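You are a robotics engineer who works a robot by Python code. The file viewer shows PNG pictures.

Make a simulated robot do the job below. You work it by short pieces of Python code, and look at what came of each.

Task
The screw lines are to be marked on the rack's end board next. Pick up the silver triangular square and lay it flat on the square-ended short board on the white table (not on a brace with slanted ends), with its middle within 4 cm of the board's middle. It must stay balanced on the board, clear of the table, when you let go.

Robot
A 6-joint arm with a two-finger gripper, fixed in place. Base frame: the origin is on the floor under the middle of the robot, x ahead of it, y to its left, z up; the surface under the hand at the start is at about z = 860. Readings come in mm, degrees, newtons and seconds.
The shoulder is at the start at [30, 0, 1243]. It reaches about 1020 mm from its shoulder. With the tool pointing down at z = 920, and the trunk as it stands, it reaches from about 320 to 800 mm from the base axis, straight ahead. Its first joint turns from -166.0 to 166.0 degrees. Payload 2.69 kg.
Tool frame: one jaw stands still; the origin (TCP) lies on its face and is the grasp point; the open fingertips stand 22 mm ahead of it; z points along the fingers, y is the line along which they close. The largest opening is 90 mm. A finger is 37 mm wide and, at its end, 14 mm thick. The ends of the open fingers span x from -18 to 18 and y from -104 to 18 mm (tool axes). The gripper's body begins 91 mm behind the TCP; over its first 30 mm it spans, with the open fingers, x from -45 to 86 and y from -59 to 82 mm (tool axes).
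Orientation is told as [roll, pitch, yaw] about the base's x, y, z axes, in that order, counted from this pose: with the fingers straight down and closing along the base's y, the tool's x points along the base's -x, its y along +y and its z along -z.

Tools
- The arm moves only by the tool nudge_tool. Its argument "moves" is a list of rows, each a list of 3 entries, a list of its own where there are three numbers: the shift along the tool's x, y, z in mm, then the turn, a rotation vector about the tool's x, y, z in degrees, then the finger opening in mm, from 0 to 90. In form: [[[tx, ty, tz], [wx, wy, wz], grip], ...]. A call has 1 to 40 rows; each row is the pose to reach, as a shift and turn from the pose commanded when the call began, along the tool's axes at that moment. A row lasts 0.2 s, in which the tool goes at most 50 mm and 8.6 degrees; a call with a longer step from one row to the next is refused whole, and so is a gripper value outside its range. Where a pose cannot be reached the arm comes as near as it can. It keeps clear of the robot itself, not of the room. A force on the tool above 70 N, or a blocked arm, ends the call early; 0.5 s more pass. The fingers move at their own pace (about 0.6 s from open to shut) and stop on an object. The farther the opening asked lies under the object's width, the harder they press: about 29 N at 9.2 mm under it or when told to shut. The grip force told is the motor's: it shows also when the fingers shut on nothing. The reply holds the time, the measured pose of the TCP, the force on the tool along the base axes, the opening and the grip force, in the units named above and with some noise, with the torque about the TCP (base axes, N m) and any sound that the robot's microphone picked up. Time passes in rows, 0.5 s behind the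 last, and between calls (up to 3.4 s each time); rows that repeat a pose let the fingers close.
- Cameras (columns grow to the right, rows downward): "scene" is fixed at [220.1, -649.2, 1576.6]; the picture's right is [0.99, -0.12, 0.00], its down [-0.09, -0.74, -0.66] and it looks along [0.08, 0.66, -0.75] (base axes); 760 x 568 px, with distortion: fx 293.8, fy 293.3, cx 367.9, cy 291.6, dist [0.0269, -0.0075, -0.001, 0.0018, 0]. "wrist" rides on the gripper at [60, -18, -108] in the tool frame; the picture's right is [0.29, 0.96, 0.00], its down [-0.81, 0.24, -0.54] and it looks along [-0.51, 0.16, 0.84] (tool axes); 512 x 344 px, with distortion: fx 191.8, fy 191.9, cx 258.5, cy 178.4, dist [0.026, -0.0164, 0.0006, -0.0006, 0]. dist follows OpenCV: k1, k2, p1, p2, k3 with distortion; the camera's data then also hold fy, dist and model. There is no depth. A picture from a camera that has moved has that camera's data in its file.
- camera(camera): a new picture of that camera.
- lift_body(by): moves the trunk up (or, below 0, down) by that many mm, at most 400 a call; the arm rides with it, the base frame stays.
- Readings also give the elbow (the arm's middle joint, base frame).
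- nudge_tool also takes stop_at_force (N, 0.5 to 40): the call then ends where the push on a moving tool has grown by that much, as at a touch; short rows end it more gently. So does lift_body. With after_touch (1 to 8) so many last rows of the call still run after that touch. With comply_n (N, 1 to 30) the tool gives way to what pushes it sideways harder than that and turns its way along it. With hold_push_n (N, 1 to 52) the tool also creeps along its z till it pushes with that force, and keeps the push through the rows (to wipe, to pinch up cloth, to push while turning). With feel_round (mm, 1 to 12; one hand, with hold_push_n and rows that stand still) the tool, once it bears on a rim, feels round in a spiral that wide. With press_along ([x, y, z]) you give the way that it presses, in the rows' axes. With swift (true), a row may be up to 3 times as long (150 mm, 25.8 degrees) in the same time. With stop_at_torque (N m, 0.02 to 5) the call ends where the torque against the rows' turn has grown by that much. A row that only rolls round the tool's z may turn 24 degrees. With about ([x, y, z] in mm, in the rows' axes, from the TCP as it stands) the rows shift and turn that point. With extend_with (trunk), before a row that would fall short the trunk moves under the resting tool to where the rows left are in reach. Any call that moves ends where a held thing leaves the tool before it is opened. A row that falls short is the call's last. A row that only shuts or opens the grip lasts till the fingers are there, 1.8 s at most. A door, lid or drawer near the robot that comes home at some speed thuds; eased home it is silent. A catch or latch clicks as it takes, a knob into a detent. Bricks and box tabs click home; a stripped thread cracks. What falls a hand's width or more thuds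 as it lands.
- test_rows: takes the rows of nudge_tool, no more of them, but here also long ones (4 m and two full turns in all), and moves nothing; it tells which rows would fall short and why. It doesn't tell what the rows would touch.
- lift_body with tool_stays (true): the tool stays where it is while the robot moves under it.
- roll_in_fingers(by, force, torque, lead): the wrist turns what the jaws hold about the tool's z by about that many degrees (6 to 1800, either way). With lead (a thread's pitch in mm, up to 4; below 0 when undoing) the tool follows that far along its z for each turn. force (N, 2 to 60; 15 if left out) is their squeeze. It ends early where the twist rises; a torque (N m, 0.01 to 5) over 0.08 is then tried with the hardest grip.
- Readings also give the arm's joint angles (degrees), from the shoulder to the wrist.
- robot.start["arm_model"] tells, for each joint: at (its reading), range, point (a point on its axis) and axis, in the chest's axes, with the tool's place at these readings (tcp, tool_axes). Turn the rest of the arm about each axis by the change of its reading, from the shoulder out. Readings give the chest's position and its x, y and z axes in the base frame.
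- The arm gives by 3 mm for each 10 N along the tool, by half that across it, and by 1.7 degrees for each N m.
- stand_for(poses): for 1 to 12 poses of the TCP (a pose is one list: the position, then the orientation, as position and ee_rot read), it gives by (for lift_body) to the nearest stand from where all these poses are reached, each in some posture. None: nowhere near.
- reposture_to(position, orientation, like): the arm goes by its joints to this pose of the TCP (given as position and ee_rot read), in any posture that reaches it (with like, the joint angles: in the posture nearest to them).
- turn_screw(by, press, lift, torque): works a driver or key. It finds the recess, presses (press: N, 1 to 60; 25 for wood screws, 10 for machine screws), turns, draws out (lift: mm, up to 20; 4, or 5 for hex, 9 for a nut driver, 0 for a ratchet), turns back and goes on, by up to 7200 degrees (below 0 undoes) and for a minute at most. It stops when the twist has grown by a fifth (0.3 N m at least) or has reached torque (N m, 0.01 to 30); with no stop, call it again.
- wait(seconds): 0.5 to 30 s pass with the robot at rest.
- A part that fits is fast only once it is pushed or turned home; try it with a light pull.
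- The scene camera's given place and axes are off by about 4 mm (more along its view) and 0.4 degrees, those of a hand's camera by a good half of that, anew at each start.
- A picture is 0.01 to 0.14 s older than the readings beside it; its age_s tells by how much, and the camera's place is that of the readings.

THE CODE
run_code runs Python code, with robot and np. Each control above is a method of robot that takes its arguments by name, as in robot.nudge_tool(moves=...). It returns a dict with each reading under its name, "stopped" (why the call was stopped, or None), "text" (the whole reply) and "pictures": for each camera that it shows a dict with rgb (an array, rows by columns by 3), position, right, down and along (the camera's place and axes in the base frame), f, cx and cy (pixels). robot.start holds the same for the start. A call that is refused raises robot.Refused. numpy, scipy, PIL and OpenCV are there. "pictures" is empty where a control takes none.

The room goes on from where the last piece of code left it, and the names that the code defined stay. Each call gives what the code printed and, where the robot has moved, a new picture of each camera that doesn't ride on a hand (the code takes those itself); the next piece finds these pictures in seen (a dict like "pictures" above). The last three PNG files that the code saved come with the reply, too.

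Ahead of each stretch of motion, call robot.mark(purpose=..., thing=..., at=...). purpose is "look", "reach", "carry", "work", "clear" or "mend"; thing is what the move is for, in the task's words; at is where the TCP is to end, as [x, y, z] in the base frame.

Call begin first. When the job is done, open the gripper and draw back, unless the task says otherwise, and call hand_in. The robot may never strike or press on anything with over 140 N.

Request:
begin()

```text
The code runs in /workdir/runs/start0.
clock: 0.0
position: [586.5, -105.5, 1162.2]
ee_rot: [0.0, 0.1, 0.0]
ft_force: [0.0, 0.1, -0.1]
moment: [-0.01, 0.01, -0.01]
finger_gap: 89.8
grip_force: 0.0
joint angles: [10.7, 28.8, 0.0, 95.1, 0.0, 56.0, -10.7]
elbow: [258.6, -42.9, 1578.6]
trunk travel left (down, up): [-311.0, 229.0]
chest position: [4.5, -1.3, 1242.6]
chest axes: [[1.0, 0.0004, -0.0031], [-0.0004, 1.0, 0.0005], [0.0031, -0.0005, 1.0]]
at 0 s; pictures: scene
```

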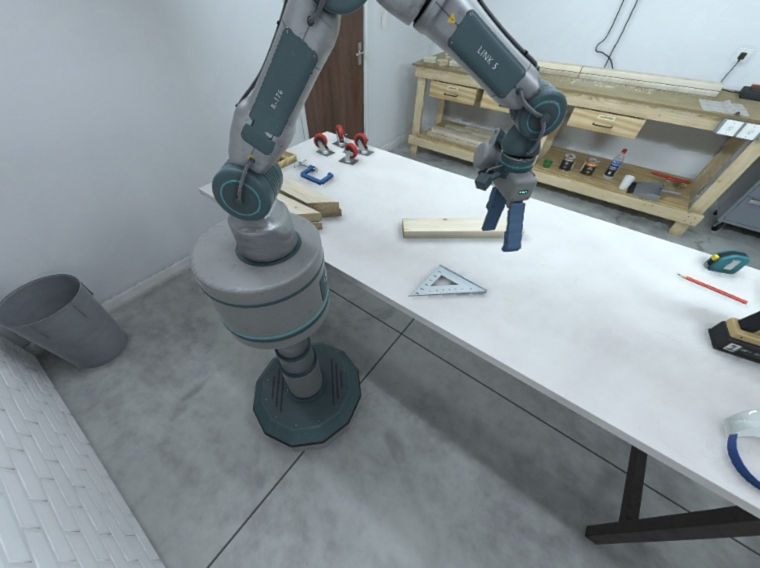

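```python
from PIL import Image
import cv2
print({k:v for k,v in robot.start.items() if k not in('pictures',)})
s=robot.camera(camera='scene'); w=robot.camera(camera='wrist')
S=s['pictures']['scene']; W=w['pictures']['wrist']
for P in (S,W): print({k:v for k,v in P.items() if k!='rgb'})
Image.fromarray(S['rgb']).crop((380,190,560,320)).resize((1260,910),Image.BICUBIC).save('s_crop.png')
Image.fromarray(W['rgb']).resize((1536,1032),Image.BICUBIC).save('w.png')
Image.fromarray(S['rgb']).resize((1520,1136),Image.BICUBIC).save('s.png')
```

```text
{'stopped': None, 'text': 'clock: 0.0\nposition: [586.5, -105.5, 1162.2]\nee_rot: [0.0, 0.1, 0.0]\nft_force: [0.0, 0.1, -0.1]\nmoment: [-0.01, 0.01, -0.01]\nfinger_gap: 89.8\ngrip_force: 0.0\njoint angles: [10.7, 28.8, 0.0, 95.1, 0.0, 56.0, -10.7]\nelbow: [258.6, -42.9, 1578.6]\ntrunk travel left (down, up): [-311.0, 229.0]\nchest position: [4.5, -1.3, 1242.6]\nchest axes: [[1.0, 0.0004, -0.0031], [-0.0004, 1.0, 0.0005], [0.0031, -0.0005, 1.0]]', 'clock': 0.0, 'position': [586.5, -105.5, 1162.2], 'ee_rot': [0.0, 0.1, 0.0], 'ft_force': [0.0, 0.1, -0.1], 'moment': [-0.01, 0.01, -0.01], 'finger_gap': 89.8, 'grip_force': 0.0, 'joint angles': [10.7, 28.8, 0.0, 95.1, 0.0, 56.0, -10.7], 'elbow': [258.6, -42.9, 1578.6], 'trunk travel left (down, up)': [-311.0, 229.0], 'chest position': [4.5, -1.3, 1242.6], 'chest axes': [[1.0, 0.0004, -0.0031], [-0.0004, 1.0, 0.0005], [0.0031, -0.0005, 1.0]], 'arm_model': {'at': [10.65, 28.8, 0.0, 95.06, 0.02, 56.03, -10.68], 'range': [[-164.0, 164.0], [-84.0, 118.0], [0.0, 0.0], [2.0, 147.0], [-164.0, 164.0], [-115.0, 115.0], [-172.0, 172.0]], 'point': [[26.6, 0.6, -172.4], [26.1, 0.7, 0.8], [83.4, -10.1, 107.6], [251.1, -41.7, 337.9], [370.7, -64.1, 304.3], [578.9, -103.3, 163.2], [579.2, -103.3, 93.2]],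 'axis': [[0.0031, -0.0005, -1.0], [0.1848, 0.9828, 0.0], [0.0, 0.0, 0.0], [0.1848, 0.9828, 0.0], [0.8178, -0.1538, -0.5545], [0.185, 0.9827, 0.0003], [0.0051, -0.0007, -1.0]], 'slides': [False, False, False, False, False, False, False], 'tcp': [580.1, -103.5, -74.8], 'tool_axes': [[-1.0, -0.0004, -0.0051], [-0.0004, 1.0, -0.0007], [0.0051, -0.0007, -1.0]]}}
{'position': array([ 220.1, -649.2, 1576.6]), 'right': array([ 0.9925, -0.1224,  0.    ]), 'down': array([-0.0916, -0.7427, -0.6633]), 'along': array([ 0.0812,  0.6584, -0.7483]), 'f': 293.8, 'cx': 367.9, 'cy': 291.6, 'fy': 293.3, 'dist': array([ 0.0269, -0.0075, -0.001 ,  0.0018,  0.    ]), 'model': 'radial', 'age_s': 0.082}
{'position': array([ 528.3, -122.2, 1269.4]), 'right': array([-0.2896,  0.9572,  0.0012]), 'down': array([0.8084, 0.2439, 0.5358]), 'along': array([ 0.5125,  0.1562, -0.8444]), 'f': 191.8, 'cx': 258.5, 'cy': 178.4, 'fy': 191.9, 'dist': array([ 0.026 , -0.0164,  0.0006, -0.0006,  0.    ]), 'model': 'radial', 'age_s': 0.054}
at 0 s; pictures: s_crop.png, w.png, s.png
```

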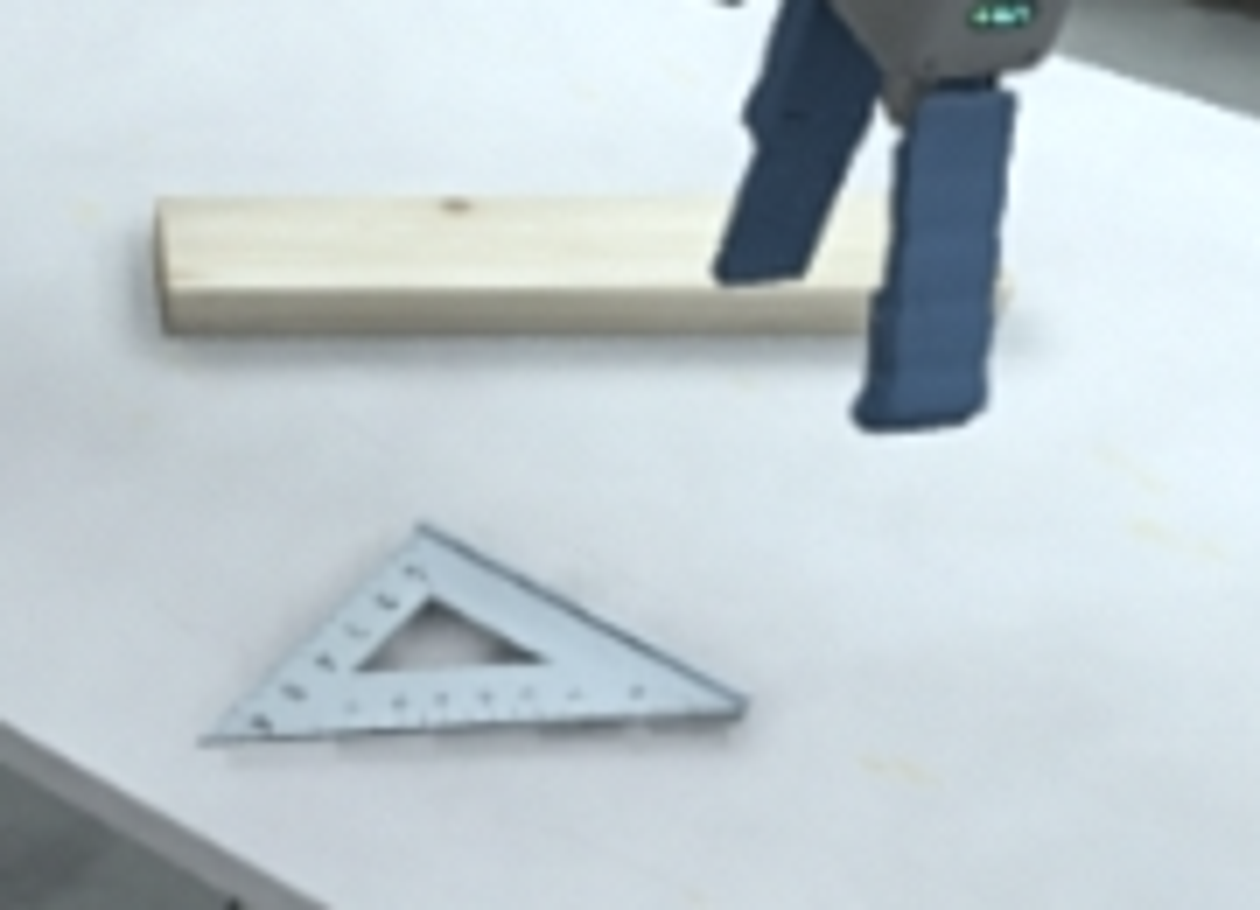

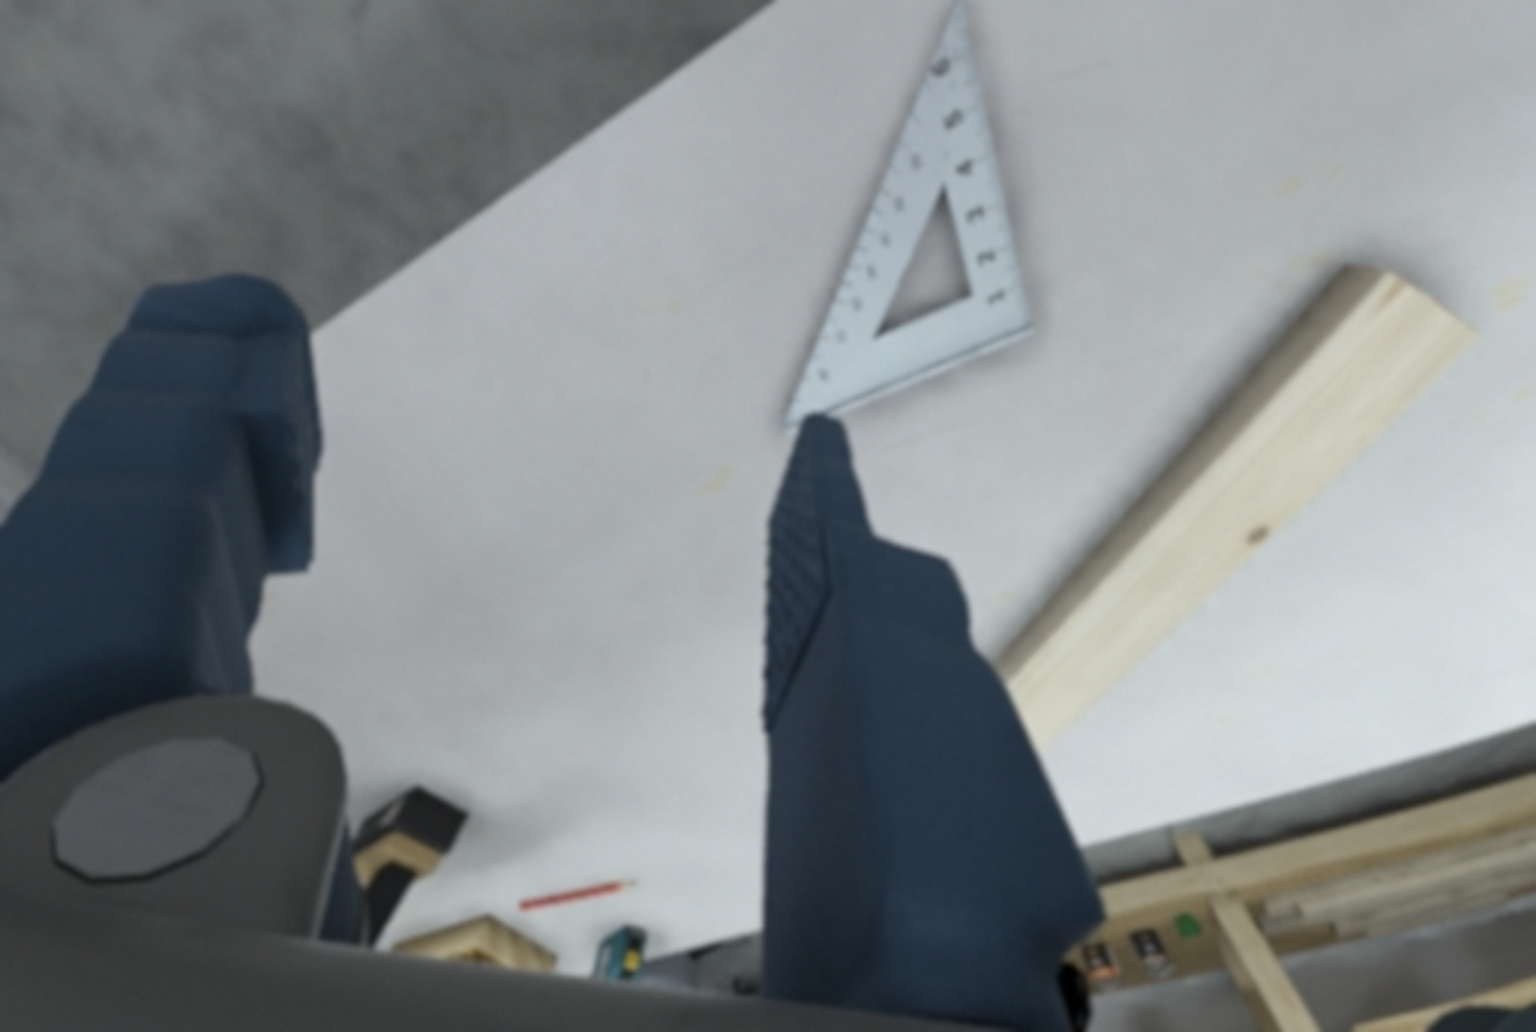

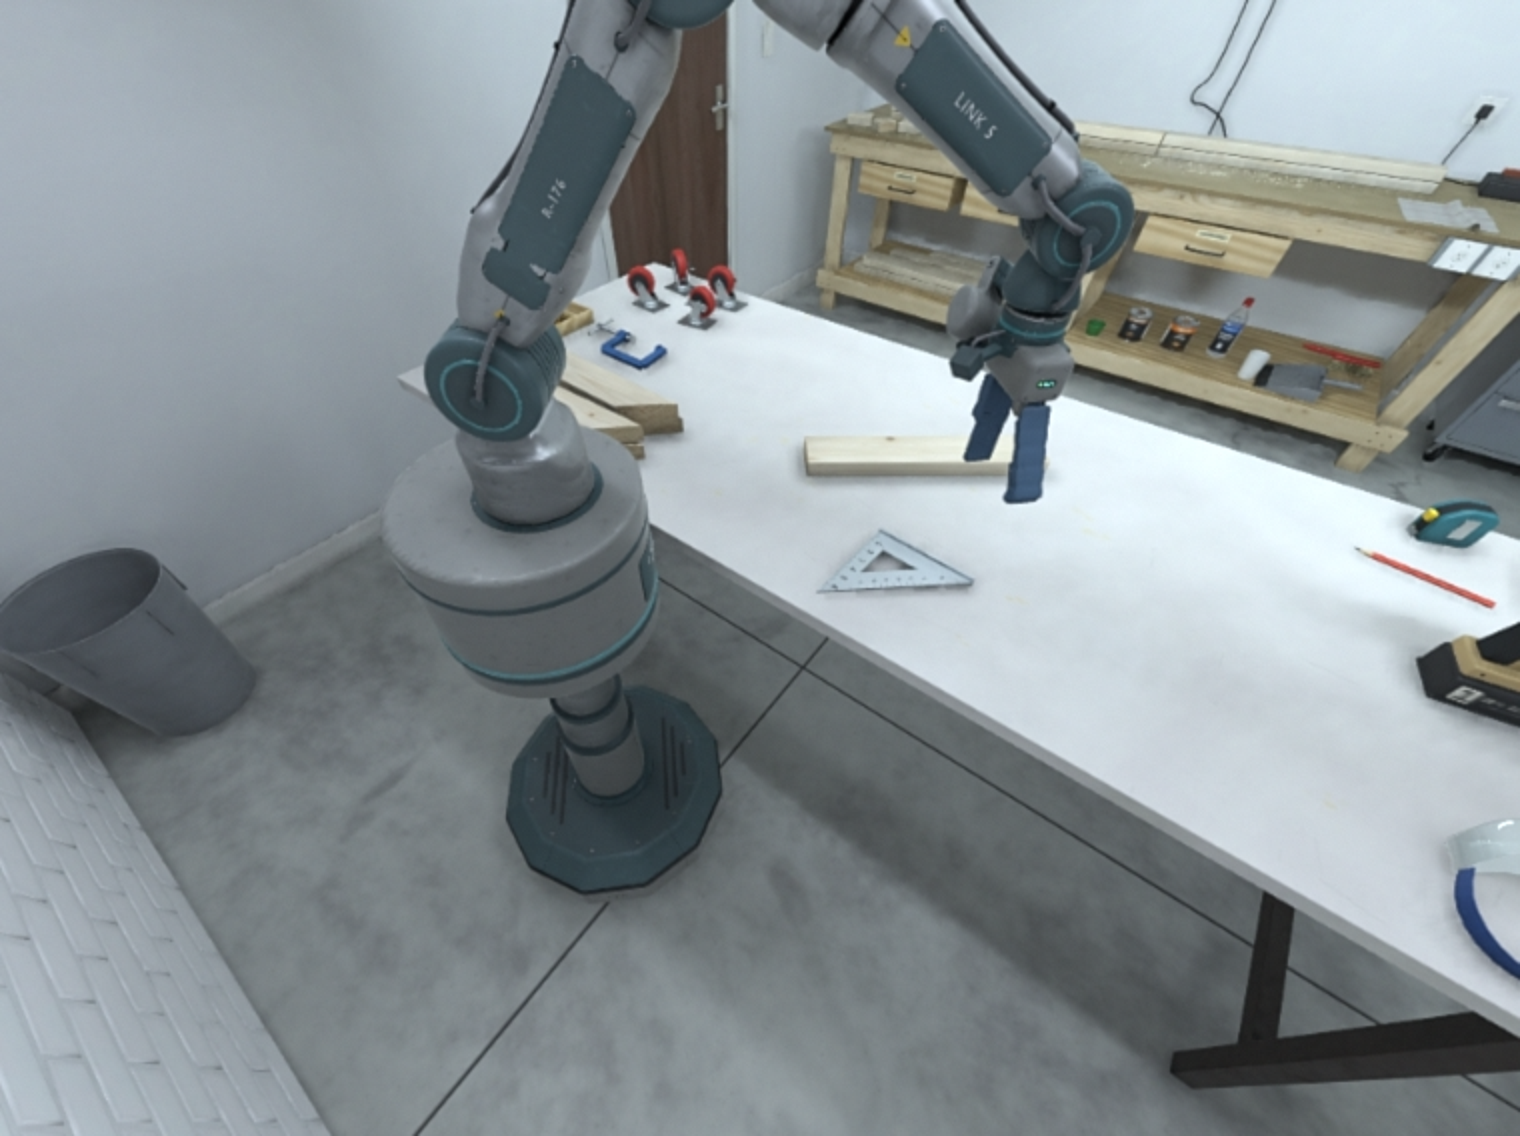

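```python
def avg(cam,n=8):
    ps=[robot.camera(camera=cam)['pictures'][cam] for _ in range(n)]
    P=dict(ps[-1]); P['rgb']=np.mean([p['rgb'].astype(float) for p in ps],0)
    for k in('position','right','down','along'): P[k]=np.mean([p[k] for p in ps],0)
    return P
def K(P): return np.array([[P['f'],0,P['cx']],[0,P['fy'],P['cy']],[0,0,1.]])
def ray(P,u,v):
    x,y=cv2.undistortPoints(np.array([[[u,v]]],float),K(P),np.array(P['dist'],float))[0,0]
    d=P['right']*x+P['down']*y+P['along']; return d/np.linalg.norm(d)
def onz(P,u,v,z):
    d=ray(P,u,v); return P['position']+d*(z-P['position'][2])/d[2]
def proj(P,X):
    X=np.atleast_2d(X).astype(float)-P['position']; R=np.array([P['right'],P['down'],P['along']])
    return cv2.projectPoints(X@R.T,np.zeros(3),np.zeros(3),K(P),np.array(P['dist'],float))[0][:,0]
def tri(obs):
    A=np.zeros((3,3));b=np.zeros(3)
    for P,u,v in obs:
        d=ray(P,u,v);M=np.eye(3)-np.outer(d,d);A+=M;b+=M@P['position']
    X=np.linalg.solve(A,b)
    return X,[np.round(proj(P,X)[0]-[u,v],1) for P,u,v in obs]
def crop(P,box,sc,name,gain=None):
    a=P['rgb'][box[1]:box[3],box[0]:box[2]].astype(np.float32)
    a=cv2.resize(a,None,fx=sc,fy=sc,interpolation=cv2.INTER_CUBIC)
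    if gain: a=(a-gain[0])*255/(gain[1]-gain[0])
    a=np.ascontiguousarray(np.clip(a,0,255).astype(np.uint8))
    for u in range((box[0]+9)//10*10,box[2],10):
        x=int((u-box[0]+.5)*sc); cv2.line(a,(x,0),(x,10),(255,0,0),1); cv2.putText(a,str(u),(x-12,22),0,.4,(255,0,0),1)
    for v in range((box[1]+9)//10*10,box[3],10):
        y=int((v-box[1]+.5)*sc); cv2.line(a,(0,y),(10,y),(255,0,0),1); cv2.putText(a,str(v),(12,y+4),0,.4,(255,0,0),1)
    Image.fromarray(a).save(name)
S0=avg('scene'); W0=avg('wrist')
crop(S0,(400,255,500,305),14,'a.png')
crop(W0,(250,0,360,150),8,'b.png')
crop(S0,(260,160,540,250),5,'c.png')
print(robot.camera(camera='wrist')['text'])
```

```text
taken
at 0 s; pictures: a.png, b.png, c.png
```

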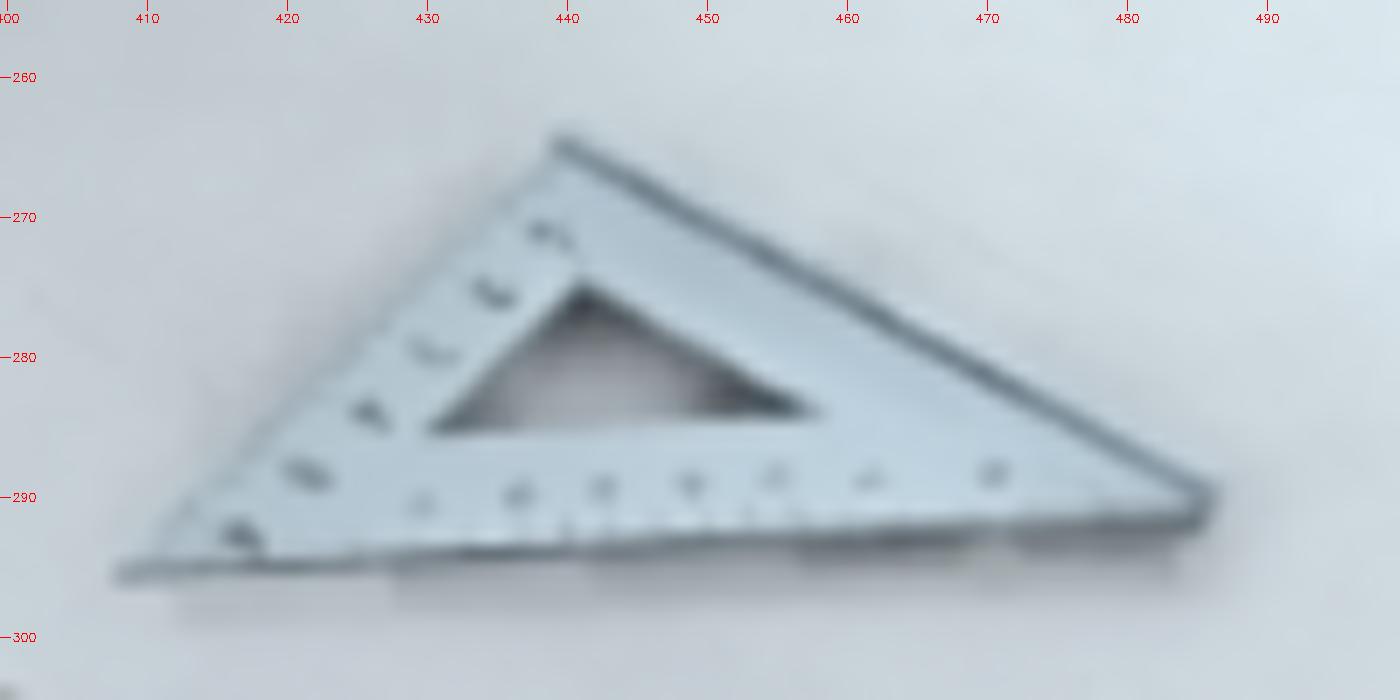

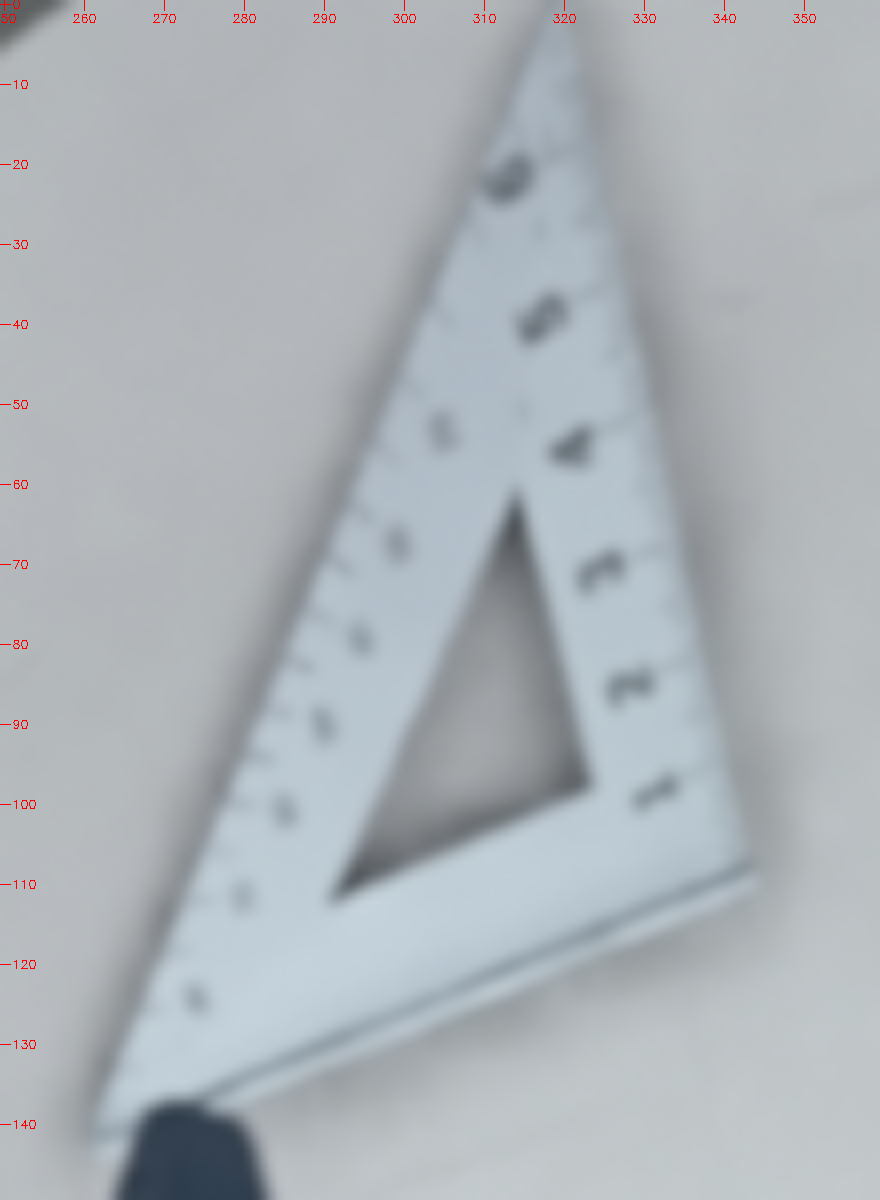

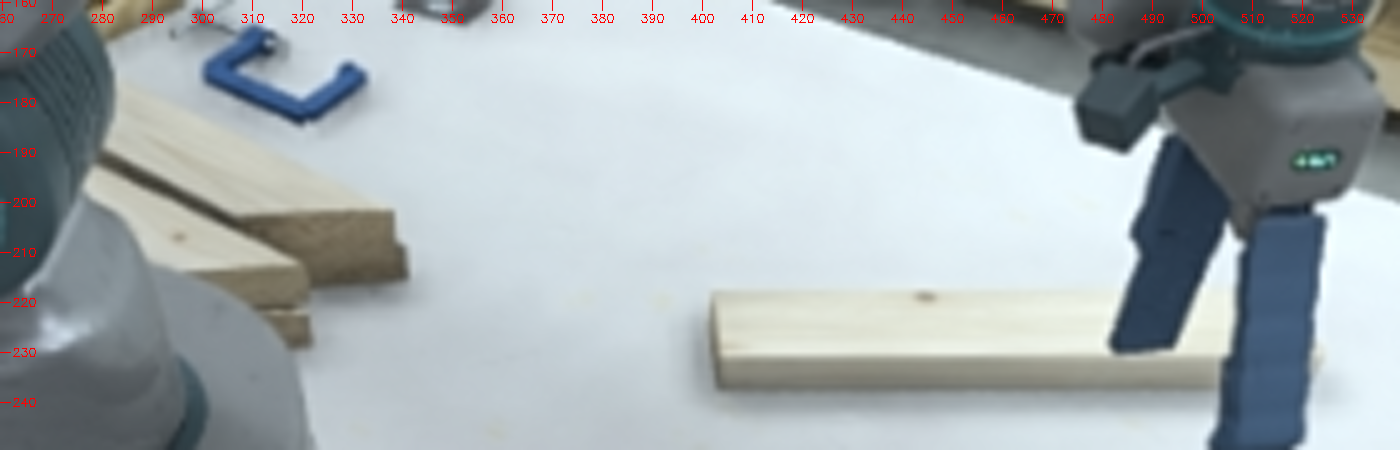

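```python
np.set_printoptions(precision=1,suppress=True)
def a_(x,y): return (400+x/14-.5,255+y/14-.5)
def b_(x,y): return (250+x/8-.5,0+y/8-.5)
def c_(x,y): return (260+x/5-.5,160+y/5-.5)
pairs={'holeR':(a_(582,277),b_(596,789)),'holeTip':(a_(422,436),b_(517,482)),'holeF':(a_(828,415),b_(328,906)),
'fenceR':(a_(555,140),b_(754,868)),'fenceE':(a_(1215,492),b_(90,1142)),'6':(a_(243,537),b_(507,180)),'4':(a_(372,415),b_(572,447)),'2':(a_(494,295),b_(630,686))}
for k,(p,q) in pairs.items(): print(k,*tri([(S0,*p),(W0,*q)]), onz(S0,*p,865),onz(W0,*q,865))
print('tip',onz(S0,*a_(112,572),863))
crop(W0,(320,70,512,270),6,'b.png')
for n,p in dict(tl=c_(712,292),tn=c_(720,356),bn=c_(720,388),rn=c_(1325,355),knot=c_(925,297)).items(): print(n,onz(S0,*p,860),onz(S0,*p,898))
print(tri([(S0,*c_(925,297)),(W0,1258/3-.5,535/3-.5)]))
print(tri([(S0,*c_(714,291)),(W0,1479/3-.5,333/3-.5)]))
print(tri([(S0,*c_(720,356)),(W0,1390/3-.5,270/3-.5)]))
print(tri([(S0,*c_(720,388)),(W0,1345/3-.5,265/3-.5)]))
```

```text
holeR [555.9  23.2 865. ] [array([0.6, 0.2]), array([ 1.1, -0.7])] [554.2  24.7 865. ] [557.7  21.8 865. ]
holeTip [503.4 -23.7 865.2] [array([0.6, 0.3]), array([ 1.1, -0.8])] [502. -22. 865.] [505.1 -24.9 865. ]
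holeF [599.8 -29.9 866.8] [array([0.8, 0.2]), array([ 1., -1.])] [598.3 -27.2 865. ] [602.5 -30.7 865. ]
fenceR [561.4  68.7 867.5] [array([0.5, 0.2]), array([ 1. , -0.6])] [561.3  72.7 865. ] [563.1  68.6 865. ]
fenceE [674.4 -70.8 875.6] [array([ 0.9, -0. ]), array([ 0.7, -1. ])] [678.4 -61.8 865. ] [681.  -70.2 865. ]
6 [455.5 -47.9 862.9] [array([0.7, 0.4]), array([ 1.4, -1.2])] [453.1 -47.8 865. ] [457.9 -49.9 865. ]
4 [493.9 -14.6 864. ] [array([0.5, 0.3]), array([ 1.1, -0.8])] [492.1 -13.9 865. ] [495.6 -16.1 865. ]
2 [533.1  20.4 864.3] [array([0.6, 0.3]), array([ 1.1, -0.7])] [531.4  21.3 865. ] [534.8  18.9 865. ]
tip [421.5 -52.9 863. ]
tl [489.1 372.9 860. ] [474.8 318.7 898. ]
tn [478.2 286.1 860. ] [464.5 236.5 898. ]
bn [470.  246.1 860. ] [456.8 198.6 898. ]
rn [950.1 225.7 860. ] [911.4 179.3 898. ]
knot [662.6 343.2 860. ] [639.2 290.6 898. ]
(array([654.2, 322.7, 873.9]), [array([0.1, 0.1]), array([ 0.5, -0. ])])
(array([480.6, 335.4, 887.7]), [array([-0. , -0.2]), array([-0.4, -0. ])])
(array([468.7, 250.6, 886.6]), [array([0.1, 0.1]), array([ 0.4, -0. ])])
(array([470.9, 247.5, 858. ]), [array([0.1, 0.2]), array([ 0.5, -0.1])])
at 0 s; pictures: b.png
```

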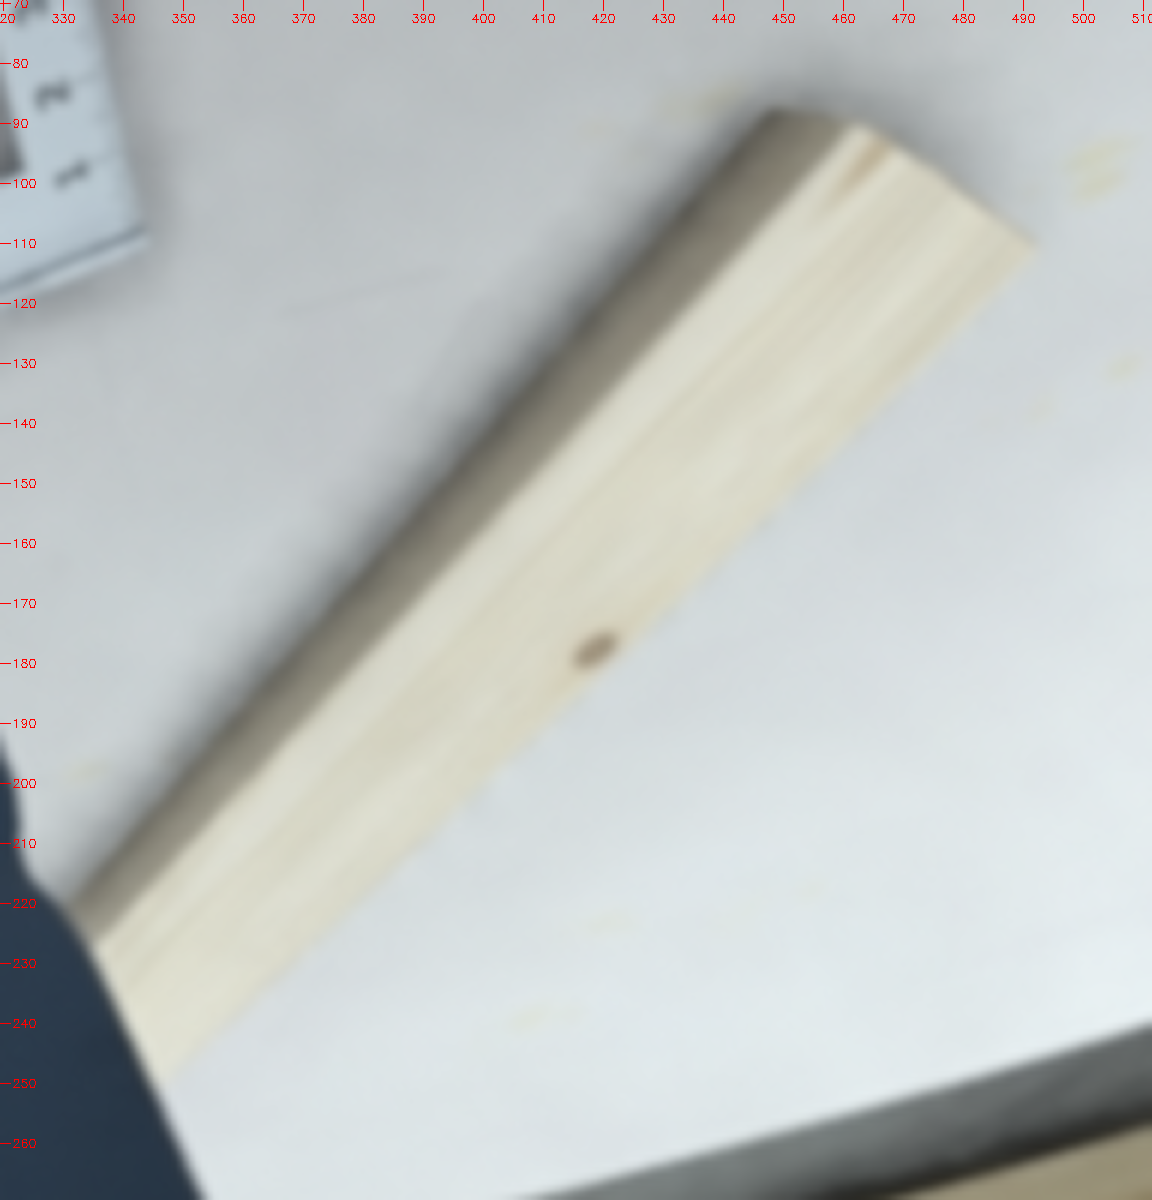

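```python
from scipy.spatial.transform import Rotation as Rot
R0=np.diag([-1.,1,-1])
def Rt(e): return Rot.from_euler('xyz',e,degrees=True).as_matrix()@R0
p0=np.array(robot.start['position']);Rs=Rt(robot.start['ee_rot'])
for t in ([18,0,22],[-18,0,22],[18,14,22],[18,-90,22],[-18,-90,22],[18,-104,22],[-18,-104,22],[0,0,0]):
    X=p0+Rs@t; print(t,proj(S0,X),proj(W0,X))
crop(S0,(465,130,550,260),9,'a.png',gain=(0,200))
crop(W0,(0,70,400,344),4,'b.png',gain=(0,150))
```

```text
[18, 0, 22] [[483.9 230.9]] [[264.6 130.9]]
[-18, 0, 22] [[498.3 229.8]] [[250.6 173.8]]
[18, 14, 22] [[481.7 227.5]] [[283.6 136.6]]
[18, -90, 22] [[499.4 255.6]] [[124.1  88.9]]
[-18, -90, 22] [[515.2 254.3]] [[127.6 142.3]]
[18, -104, 22] [[502.1 259.9]] [[99.1 81.5]]
[-18, -104, 22] [[518.1 258.5]] [[106.  136.7]]
[0, 0, 0] [[494.1 222.7]] [[256.9 168.5]]
at 0 s; pictures: a.png, b.png
```

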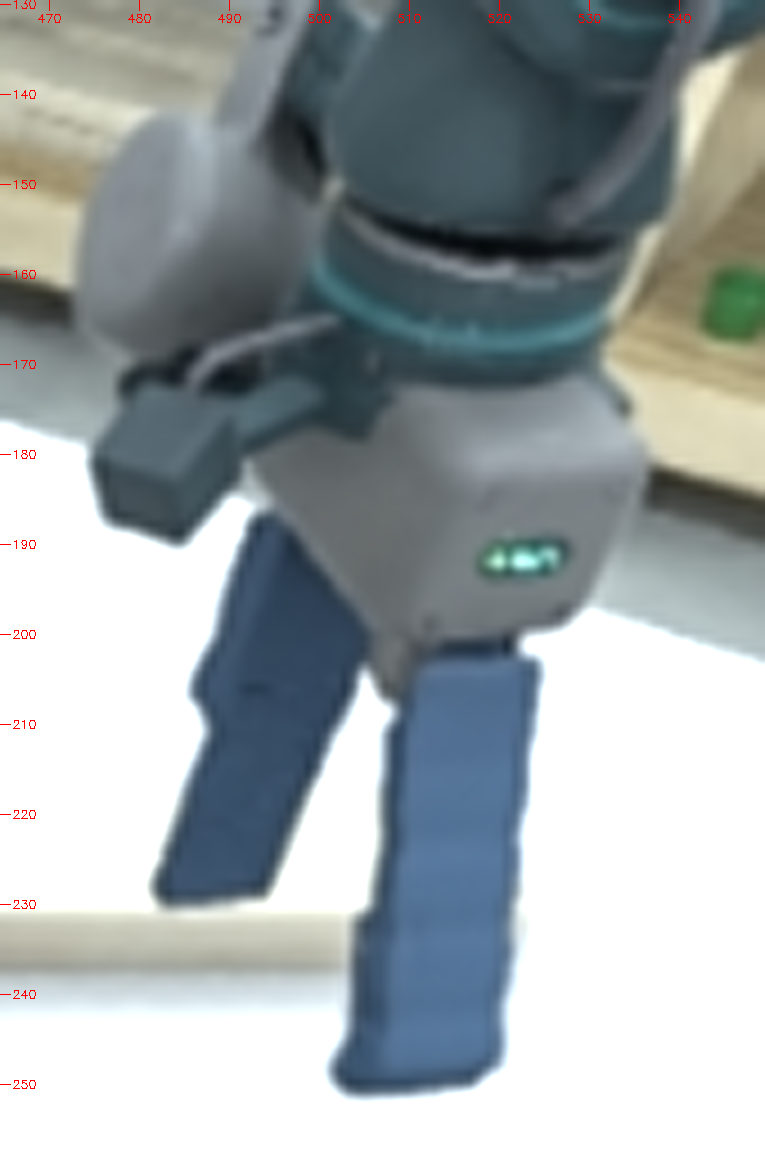

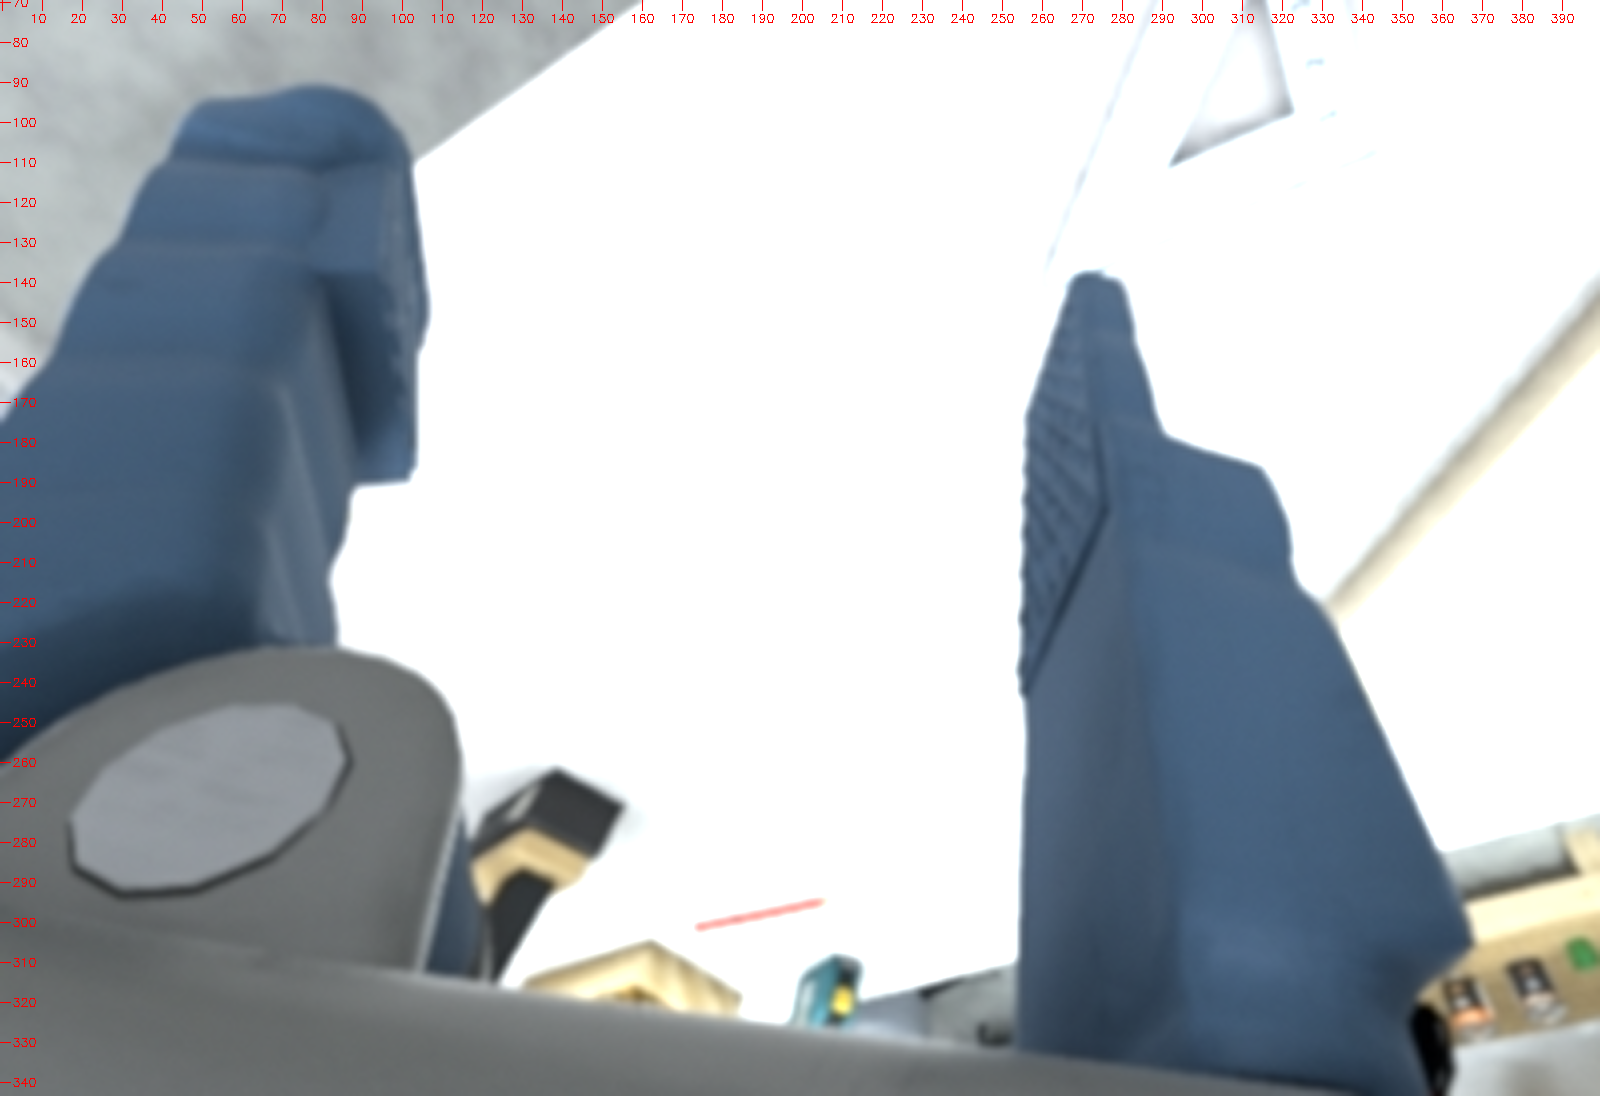

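```python
def tool(X,p=p0,R=Rs): return R.T@(X-p)
def onx(P,u,v,x,p,R):
    o=R.T@(P['position']-p); d=R.T@ray(P,u,v); return o+d*(x-o[0])/d[0]
print('cam',tool(W0['position']))
for n,s_,w_ in [('mtip',(502,249.5),(88,93)),('hub',(508.5,204),(52,270)),('ftip',(482.5,230),(268,138)),('ftip far',(494,229),(256,173)),('mtip far',(517,249.5),(106,147))]:
    X,e=tri([(S0,*s_),(W0,*w_)]); print(n,tool(X),e)
for n,q in dict(ftip=(267,138),ftipo=(280,140),fpadtop=(276,197),fstep=(291,178),fstep2=(315,186),mt=(80,91),mt2=(95,98),mt3=(50,95),mpad0=(95,111),mpad1=(95,137),mpadb=(78,137),hub=(52,270)).items():
    print(n,[onx(W0,*q,x,p0,Rs) for x in (13,15,18,22)])
for n,q in dict(ftip=(256,173),fpadtop=(255,243),mpad0=(106,147),mpad1=(103,188)).items():
    print(n,[onx(W0,*q,x,p0,Rs) for x in (-13,-15,-18)])
```

```text
cam [  58.4  -16.7 -107.1]
mtip [ 19.6 -94.1  -0. ] [array([ 1. , -0.3]), array([ 1.8, -3.5])]
hub [ 14.3 -45.8 -82. ] [array([ 1.1, -1.4]), array([  5.9, -17.3])]
ftip [16.3  4.9 22.7] [array([ 1.2, -0.1]), array([ 2.4, -3.1])]
ftip far [-12.    4.2  21. ] [array([ 1.4, -0.4]), array([ 1.9, -3.5])]
mtip far [-14.5 -93.    5. ] [array([ 0.2, -0.1]), array([ 0.4, -0.8])]
ftip [array([13. ,  3.5, 23.9]), array([15. ,  2.6, 18.2]), array([18. ,  1.3,  9.5]), array([22. , -0.5, -2. ])]
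ftipo [array([13. , 13.7, 27.7]), array([15. , 12.4, 21.8]), array([18. , 10.4, 12.9]), array([22. ,  7.7,  1. ])]
fpadtop [array([ 13. ,   4.7, -43.6]), array([ 15. ,   3.8, -46.4]), array([ 18. ,   2.4, -50.6]), array([ 22. ,   0.5, -56.2])]
fstep [array([ 13. ,  14.4, -24.4]), array([ 15. ,  13.1, -28. ]), array([ 18. ,  11. , -33.5]), array([ 22. ,   8.3, -40.8])]
fstep2 [array([ 13. ,  27.4, -26.1]), array([ 15. ,  25.4, -29.7]), array([ 18. ,  22.5, -35. ]), array([ 22. ,  18.6, -42.2])]
mt [array([  13. , -107.9,   11.5]), array([  15. , -103.8,    6.2]), array([ 18. , -97.8,  -1.6]), array([ 22. , -89.8, -12. ])]
mt2 [array([ 13. , -97.4,   7.4]), array([ 15. , -93.8,   2.4]), array([ 18. , -88.5,  -5.2]), array([ 22. , -81.4, -15.3])]
mt3 [array([  13. , -110.2,   -4.7]), array([  15. , -106.1,   -9.2]), array([ 18. , -99.9, -16. ]), array([ 22. , -91.7, -25. ])]
mpad0 [array([ 13. , -86.7,  -9. ]), array([ 15. , -83.6, -13.3]), array([ 18. , -79. , -19.8]), array([ 22. , -72.8, -28.5])]
mpad1 [array([ 13. , -71.2, -32.7]), array([ 15. , -68.8, -36. ]), array([ 18. , -65.2, -40.9]), array([ 22. , -60.4, -47.5])]
mpadb [array([ 13. , -75.2, -35.8]), array([ 15. , -72.6, -39. ]), array([ 18. , -68.7, -43.7]), array([ 22. , -63.6, -49.9])]
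hub [array([ 13. , -45. , -84.9]), array([ 15. , -43.7, -85.9]), array([ 18. , -41.9, -87.3]), array([ 22. , -39.4, -89.3])]
ftip [array([-13. ,   3. ,  16.7]), array([-15. ,   3.6,  20.2]), array([-18. ,   4.4,  25.4])]
fpadtop [array([-13. ,   3.2, -47.2]), array([-15. ,   3.8, -45.5]), array([-18. ,   4.6, -43. ])]
mpad0 [array([-13. , -91.1,   1.8]), array([-15. , -93.1,   4.8]), array([-18. , -96.3,   9.4])]
mpad1 [array([-13. , -71.1, -32.8]), array([-15. , -72.7, -30.7]), array([-18. , -74.9, -27.6])]
at 0 s; pictures: none, as the robot has not moved
```

```python
cmd={'p':p0.copy(),'R':Rs.copy(),'g':90.}
def rows_to(pts,Rs_,gs):
    out=[]
    for p,R,g in zip(pts,Rs_,gs):
        out.append([list(map(float,cmd['R'].T@(p-cmd['p']))),list(map(float,Rot.from_matrix(cmd['R'].T@R).as_rotvec(degrees=True))),float(g)])
    return out
def path(p,R,g,n,via=()):
    from math import comb
    C=[cmd['p']]+[np.array(v,float) for v in via]+[np.array(p,float)];m=len(C)-1
    rv=Rot.from_matrix(cmd['R'].T@R).as_rotvec()
    ts=np.arange(1,n+1)/n; ss=ts*ts*(3-2*ts)
    pts=[sum(comb(m,i)*s**i*(1-s)**(m-i)*C[i] for i in range(m+1)) for s in ss]
    return rows_to(pts,[cmd['R']@Rot.from_rotvec(rv*s).as_matrix() for s in ss],[cmd['g']+(g-cmd['g'])*s for s in ss])
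def go(p,R,g,n,via=(),**kw):
    r=robot.nudge_tool(moves=path(p,R,g,n,via),**kw)
    cmd.update(p=np.array(p,float),R=R,g=g)
    if r['stopped']: cmd.update(p=np.array(r['position']),R=Rt(r['ee_rot']))
    print(r['text']); return r
pre=[604.5,28.5,940]; Rg=Rt([0,0,-50])
print(robot.test_rows(moves=path(pre,Rg,45,11,[[604.5,28.5,1040]]))['text'])
robot.mark(purpose='reach',thing='silver triangular square',at=[604.5,28.5,882])
r=go(pre,Rg,45,11,[[604.5,28.5,1040]])
W1=avg('wrist');S1=avg('scene');p1=np.array(r['position']);R1=Rt(r['ee_rot'])
crop(W1,(0,0,512,344),3,'a.png')
crop(S1,(390,190,540,310),9,'b.png')
```

```text
every row is in reach
clock: 3.2
position: [604.2, 30.7, 942.1]
ee_rot: [-0.1, -0.3, -49.7]
ft_force: [0.8, 0.5, 0.5]
moment: [-0.01, -0.01, 0.0]
finger_gap: 46.0
grip_force: 0.0
joint angles: [-3.2, 49.6, 0.0, 97.6, -0.4, 32.4, 53.3]
elbow: [361.9, 19.0, 1473.9]
joints allow a turn about the tool's z of: [120.0, -220.0]
trunk travel left (down, up): [-311.0, 229.0]
chest position: [5.2, 0.6, 1242.8]
chest axes: [[1.0, 0.0, -0.0036], [0.0, 1.0, -0.0002], [0.0036, 0.0002, 1.0]]
at 3 s; pictures: scene, a.png, b.png
```

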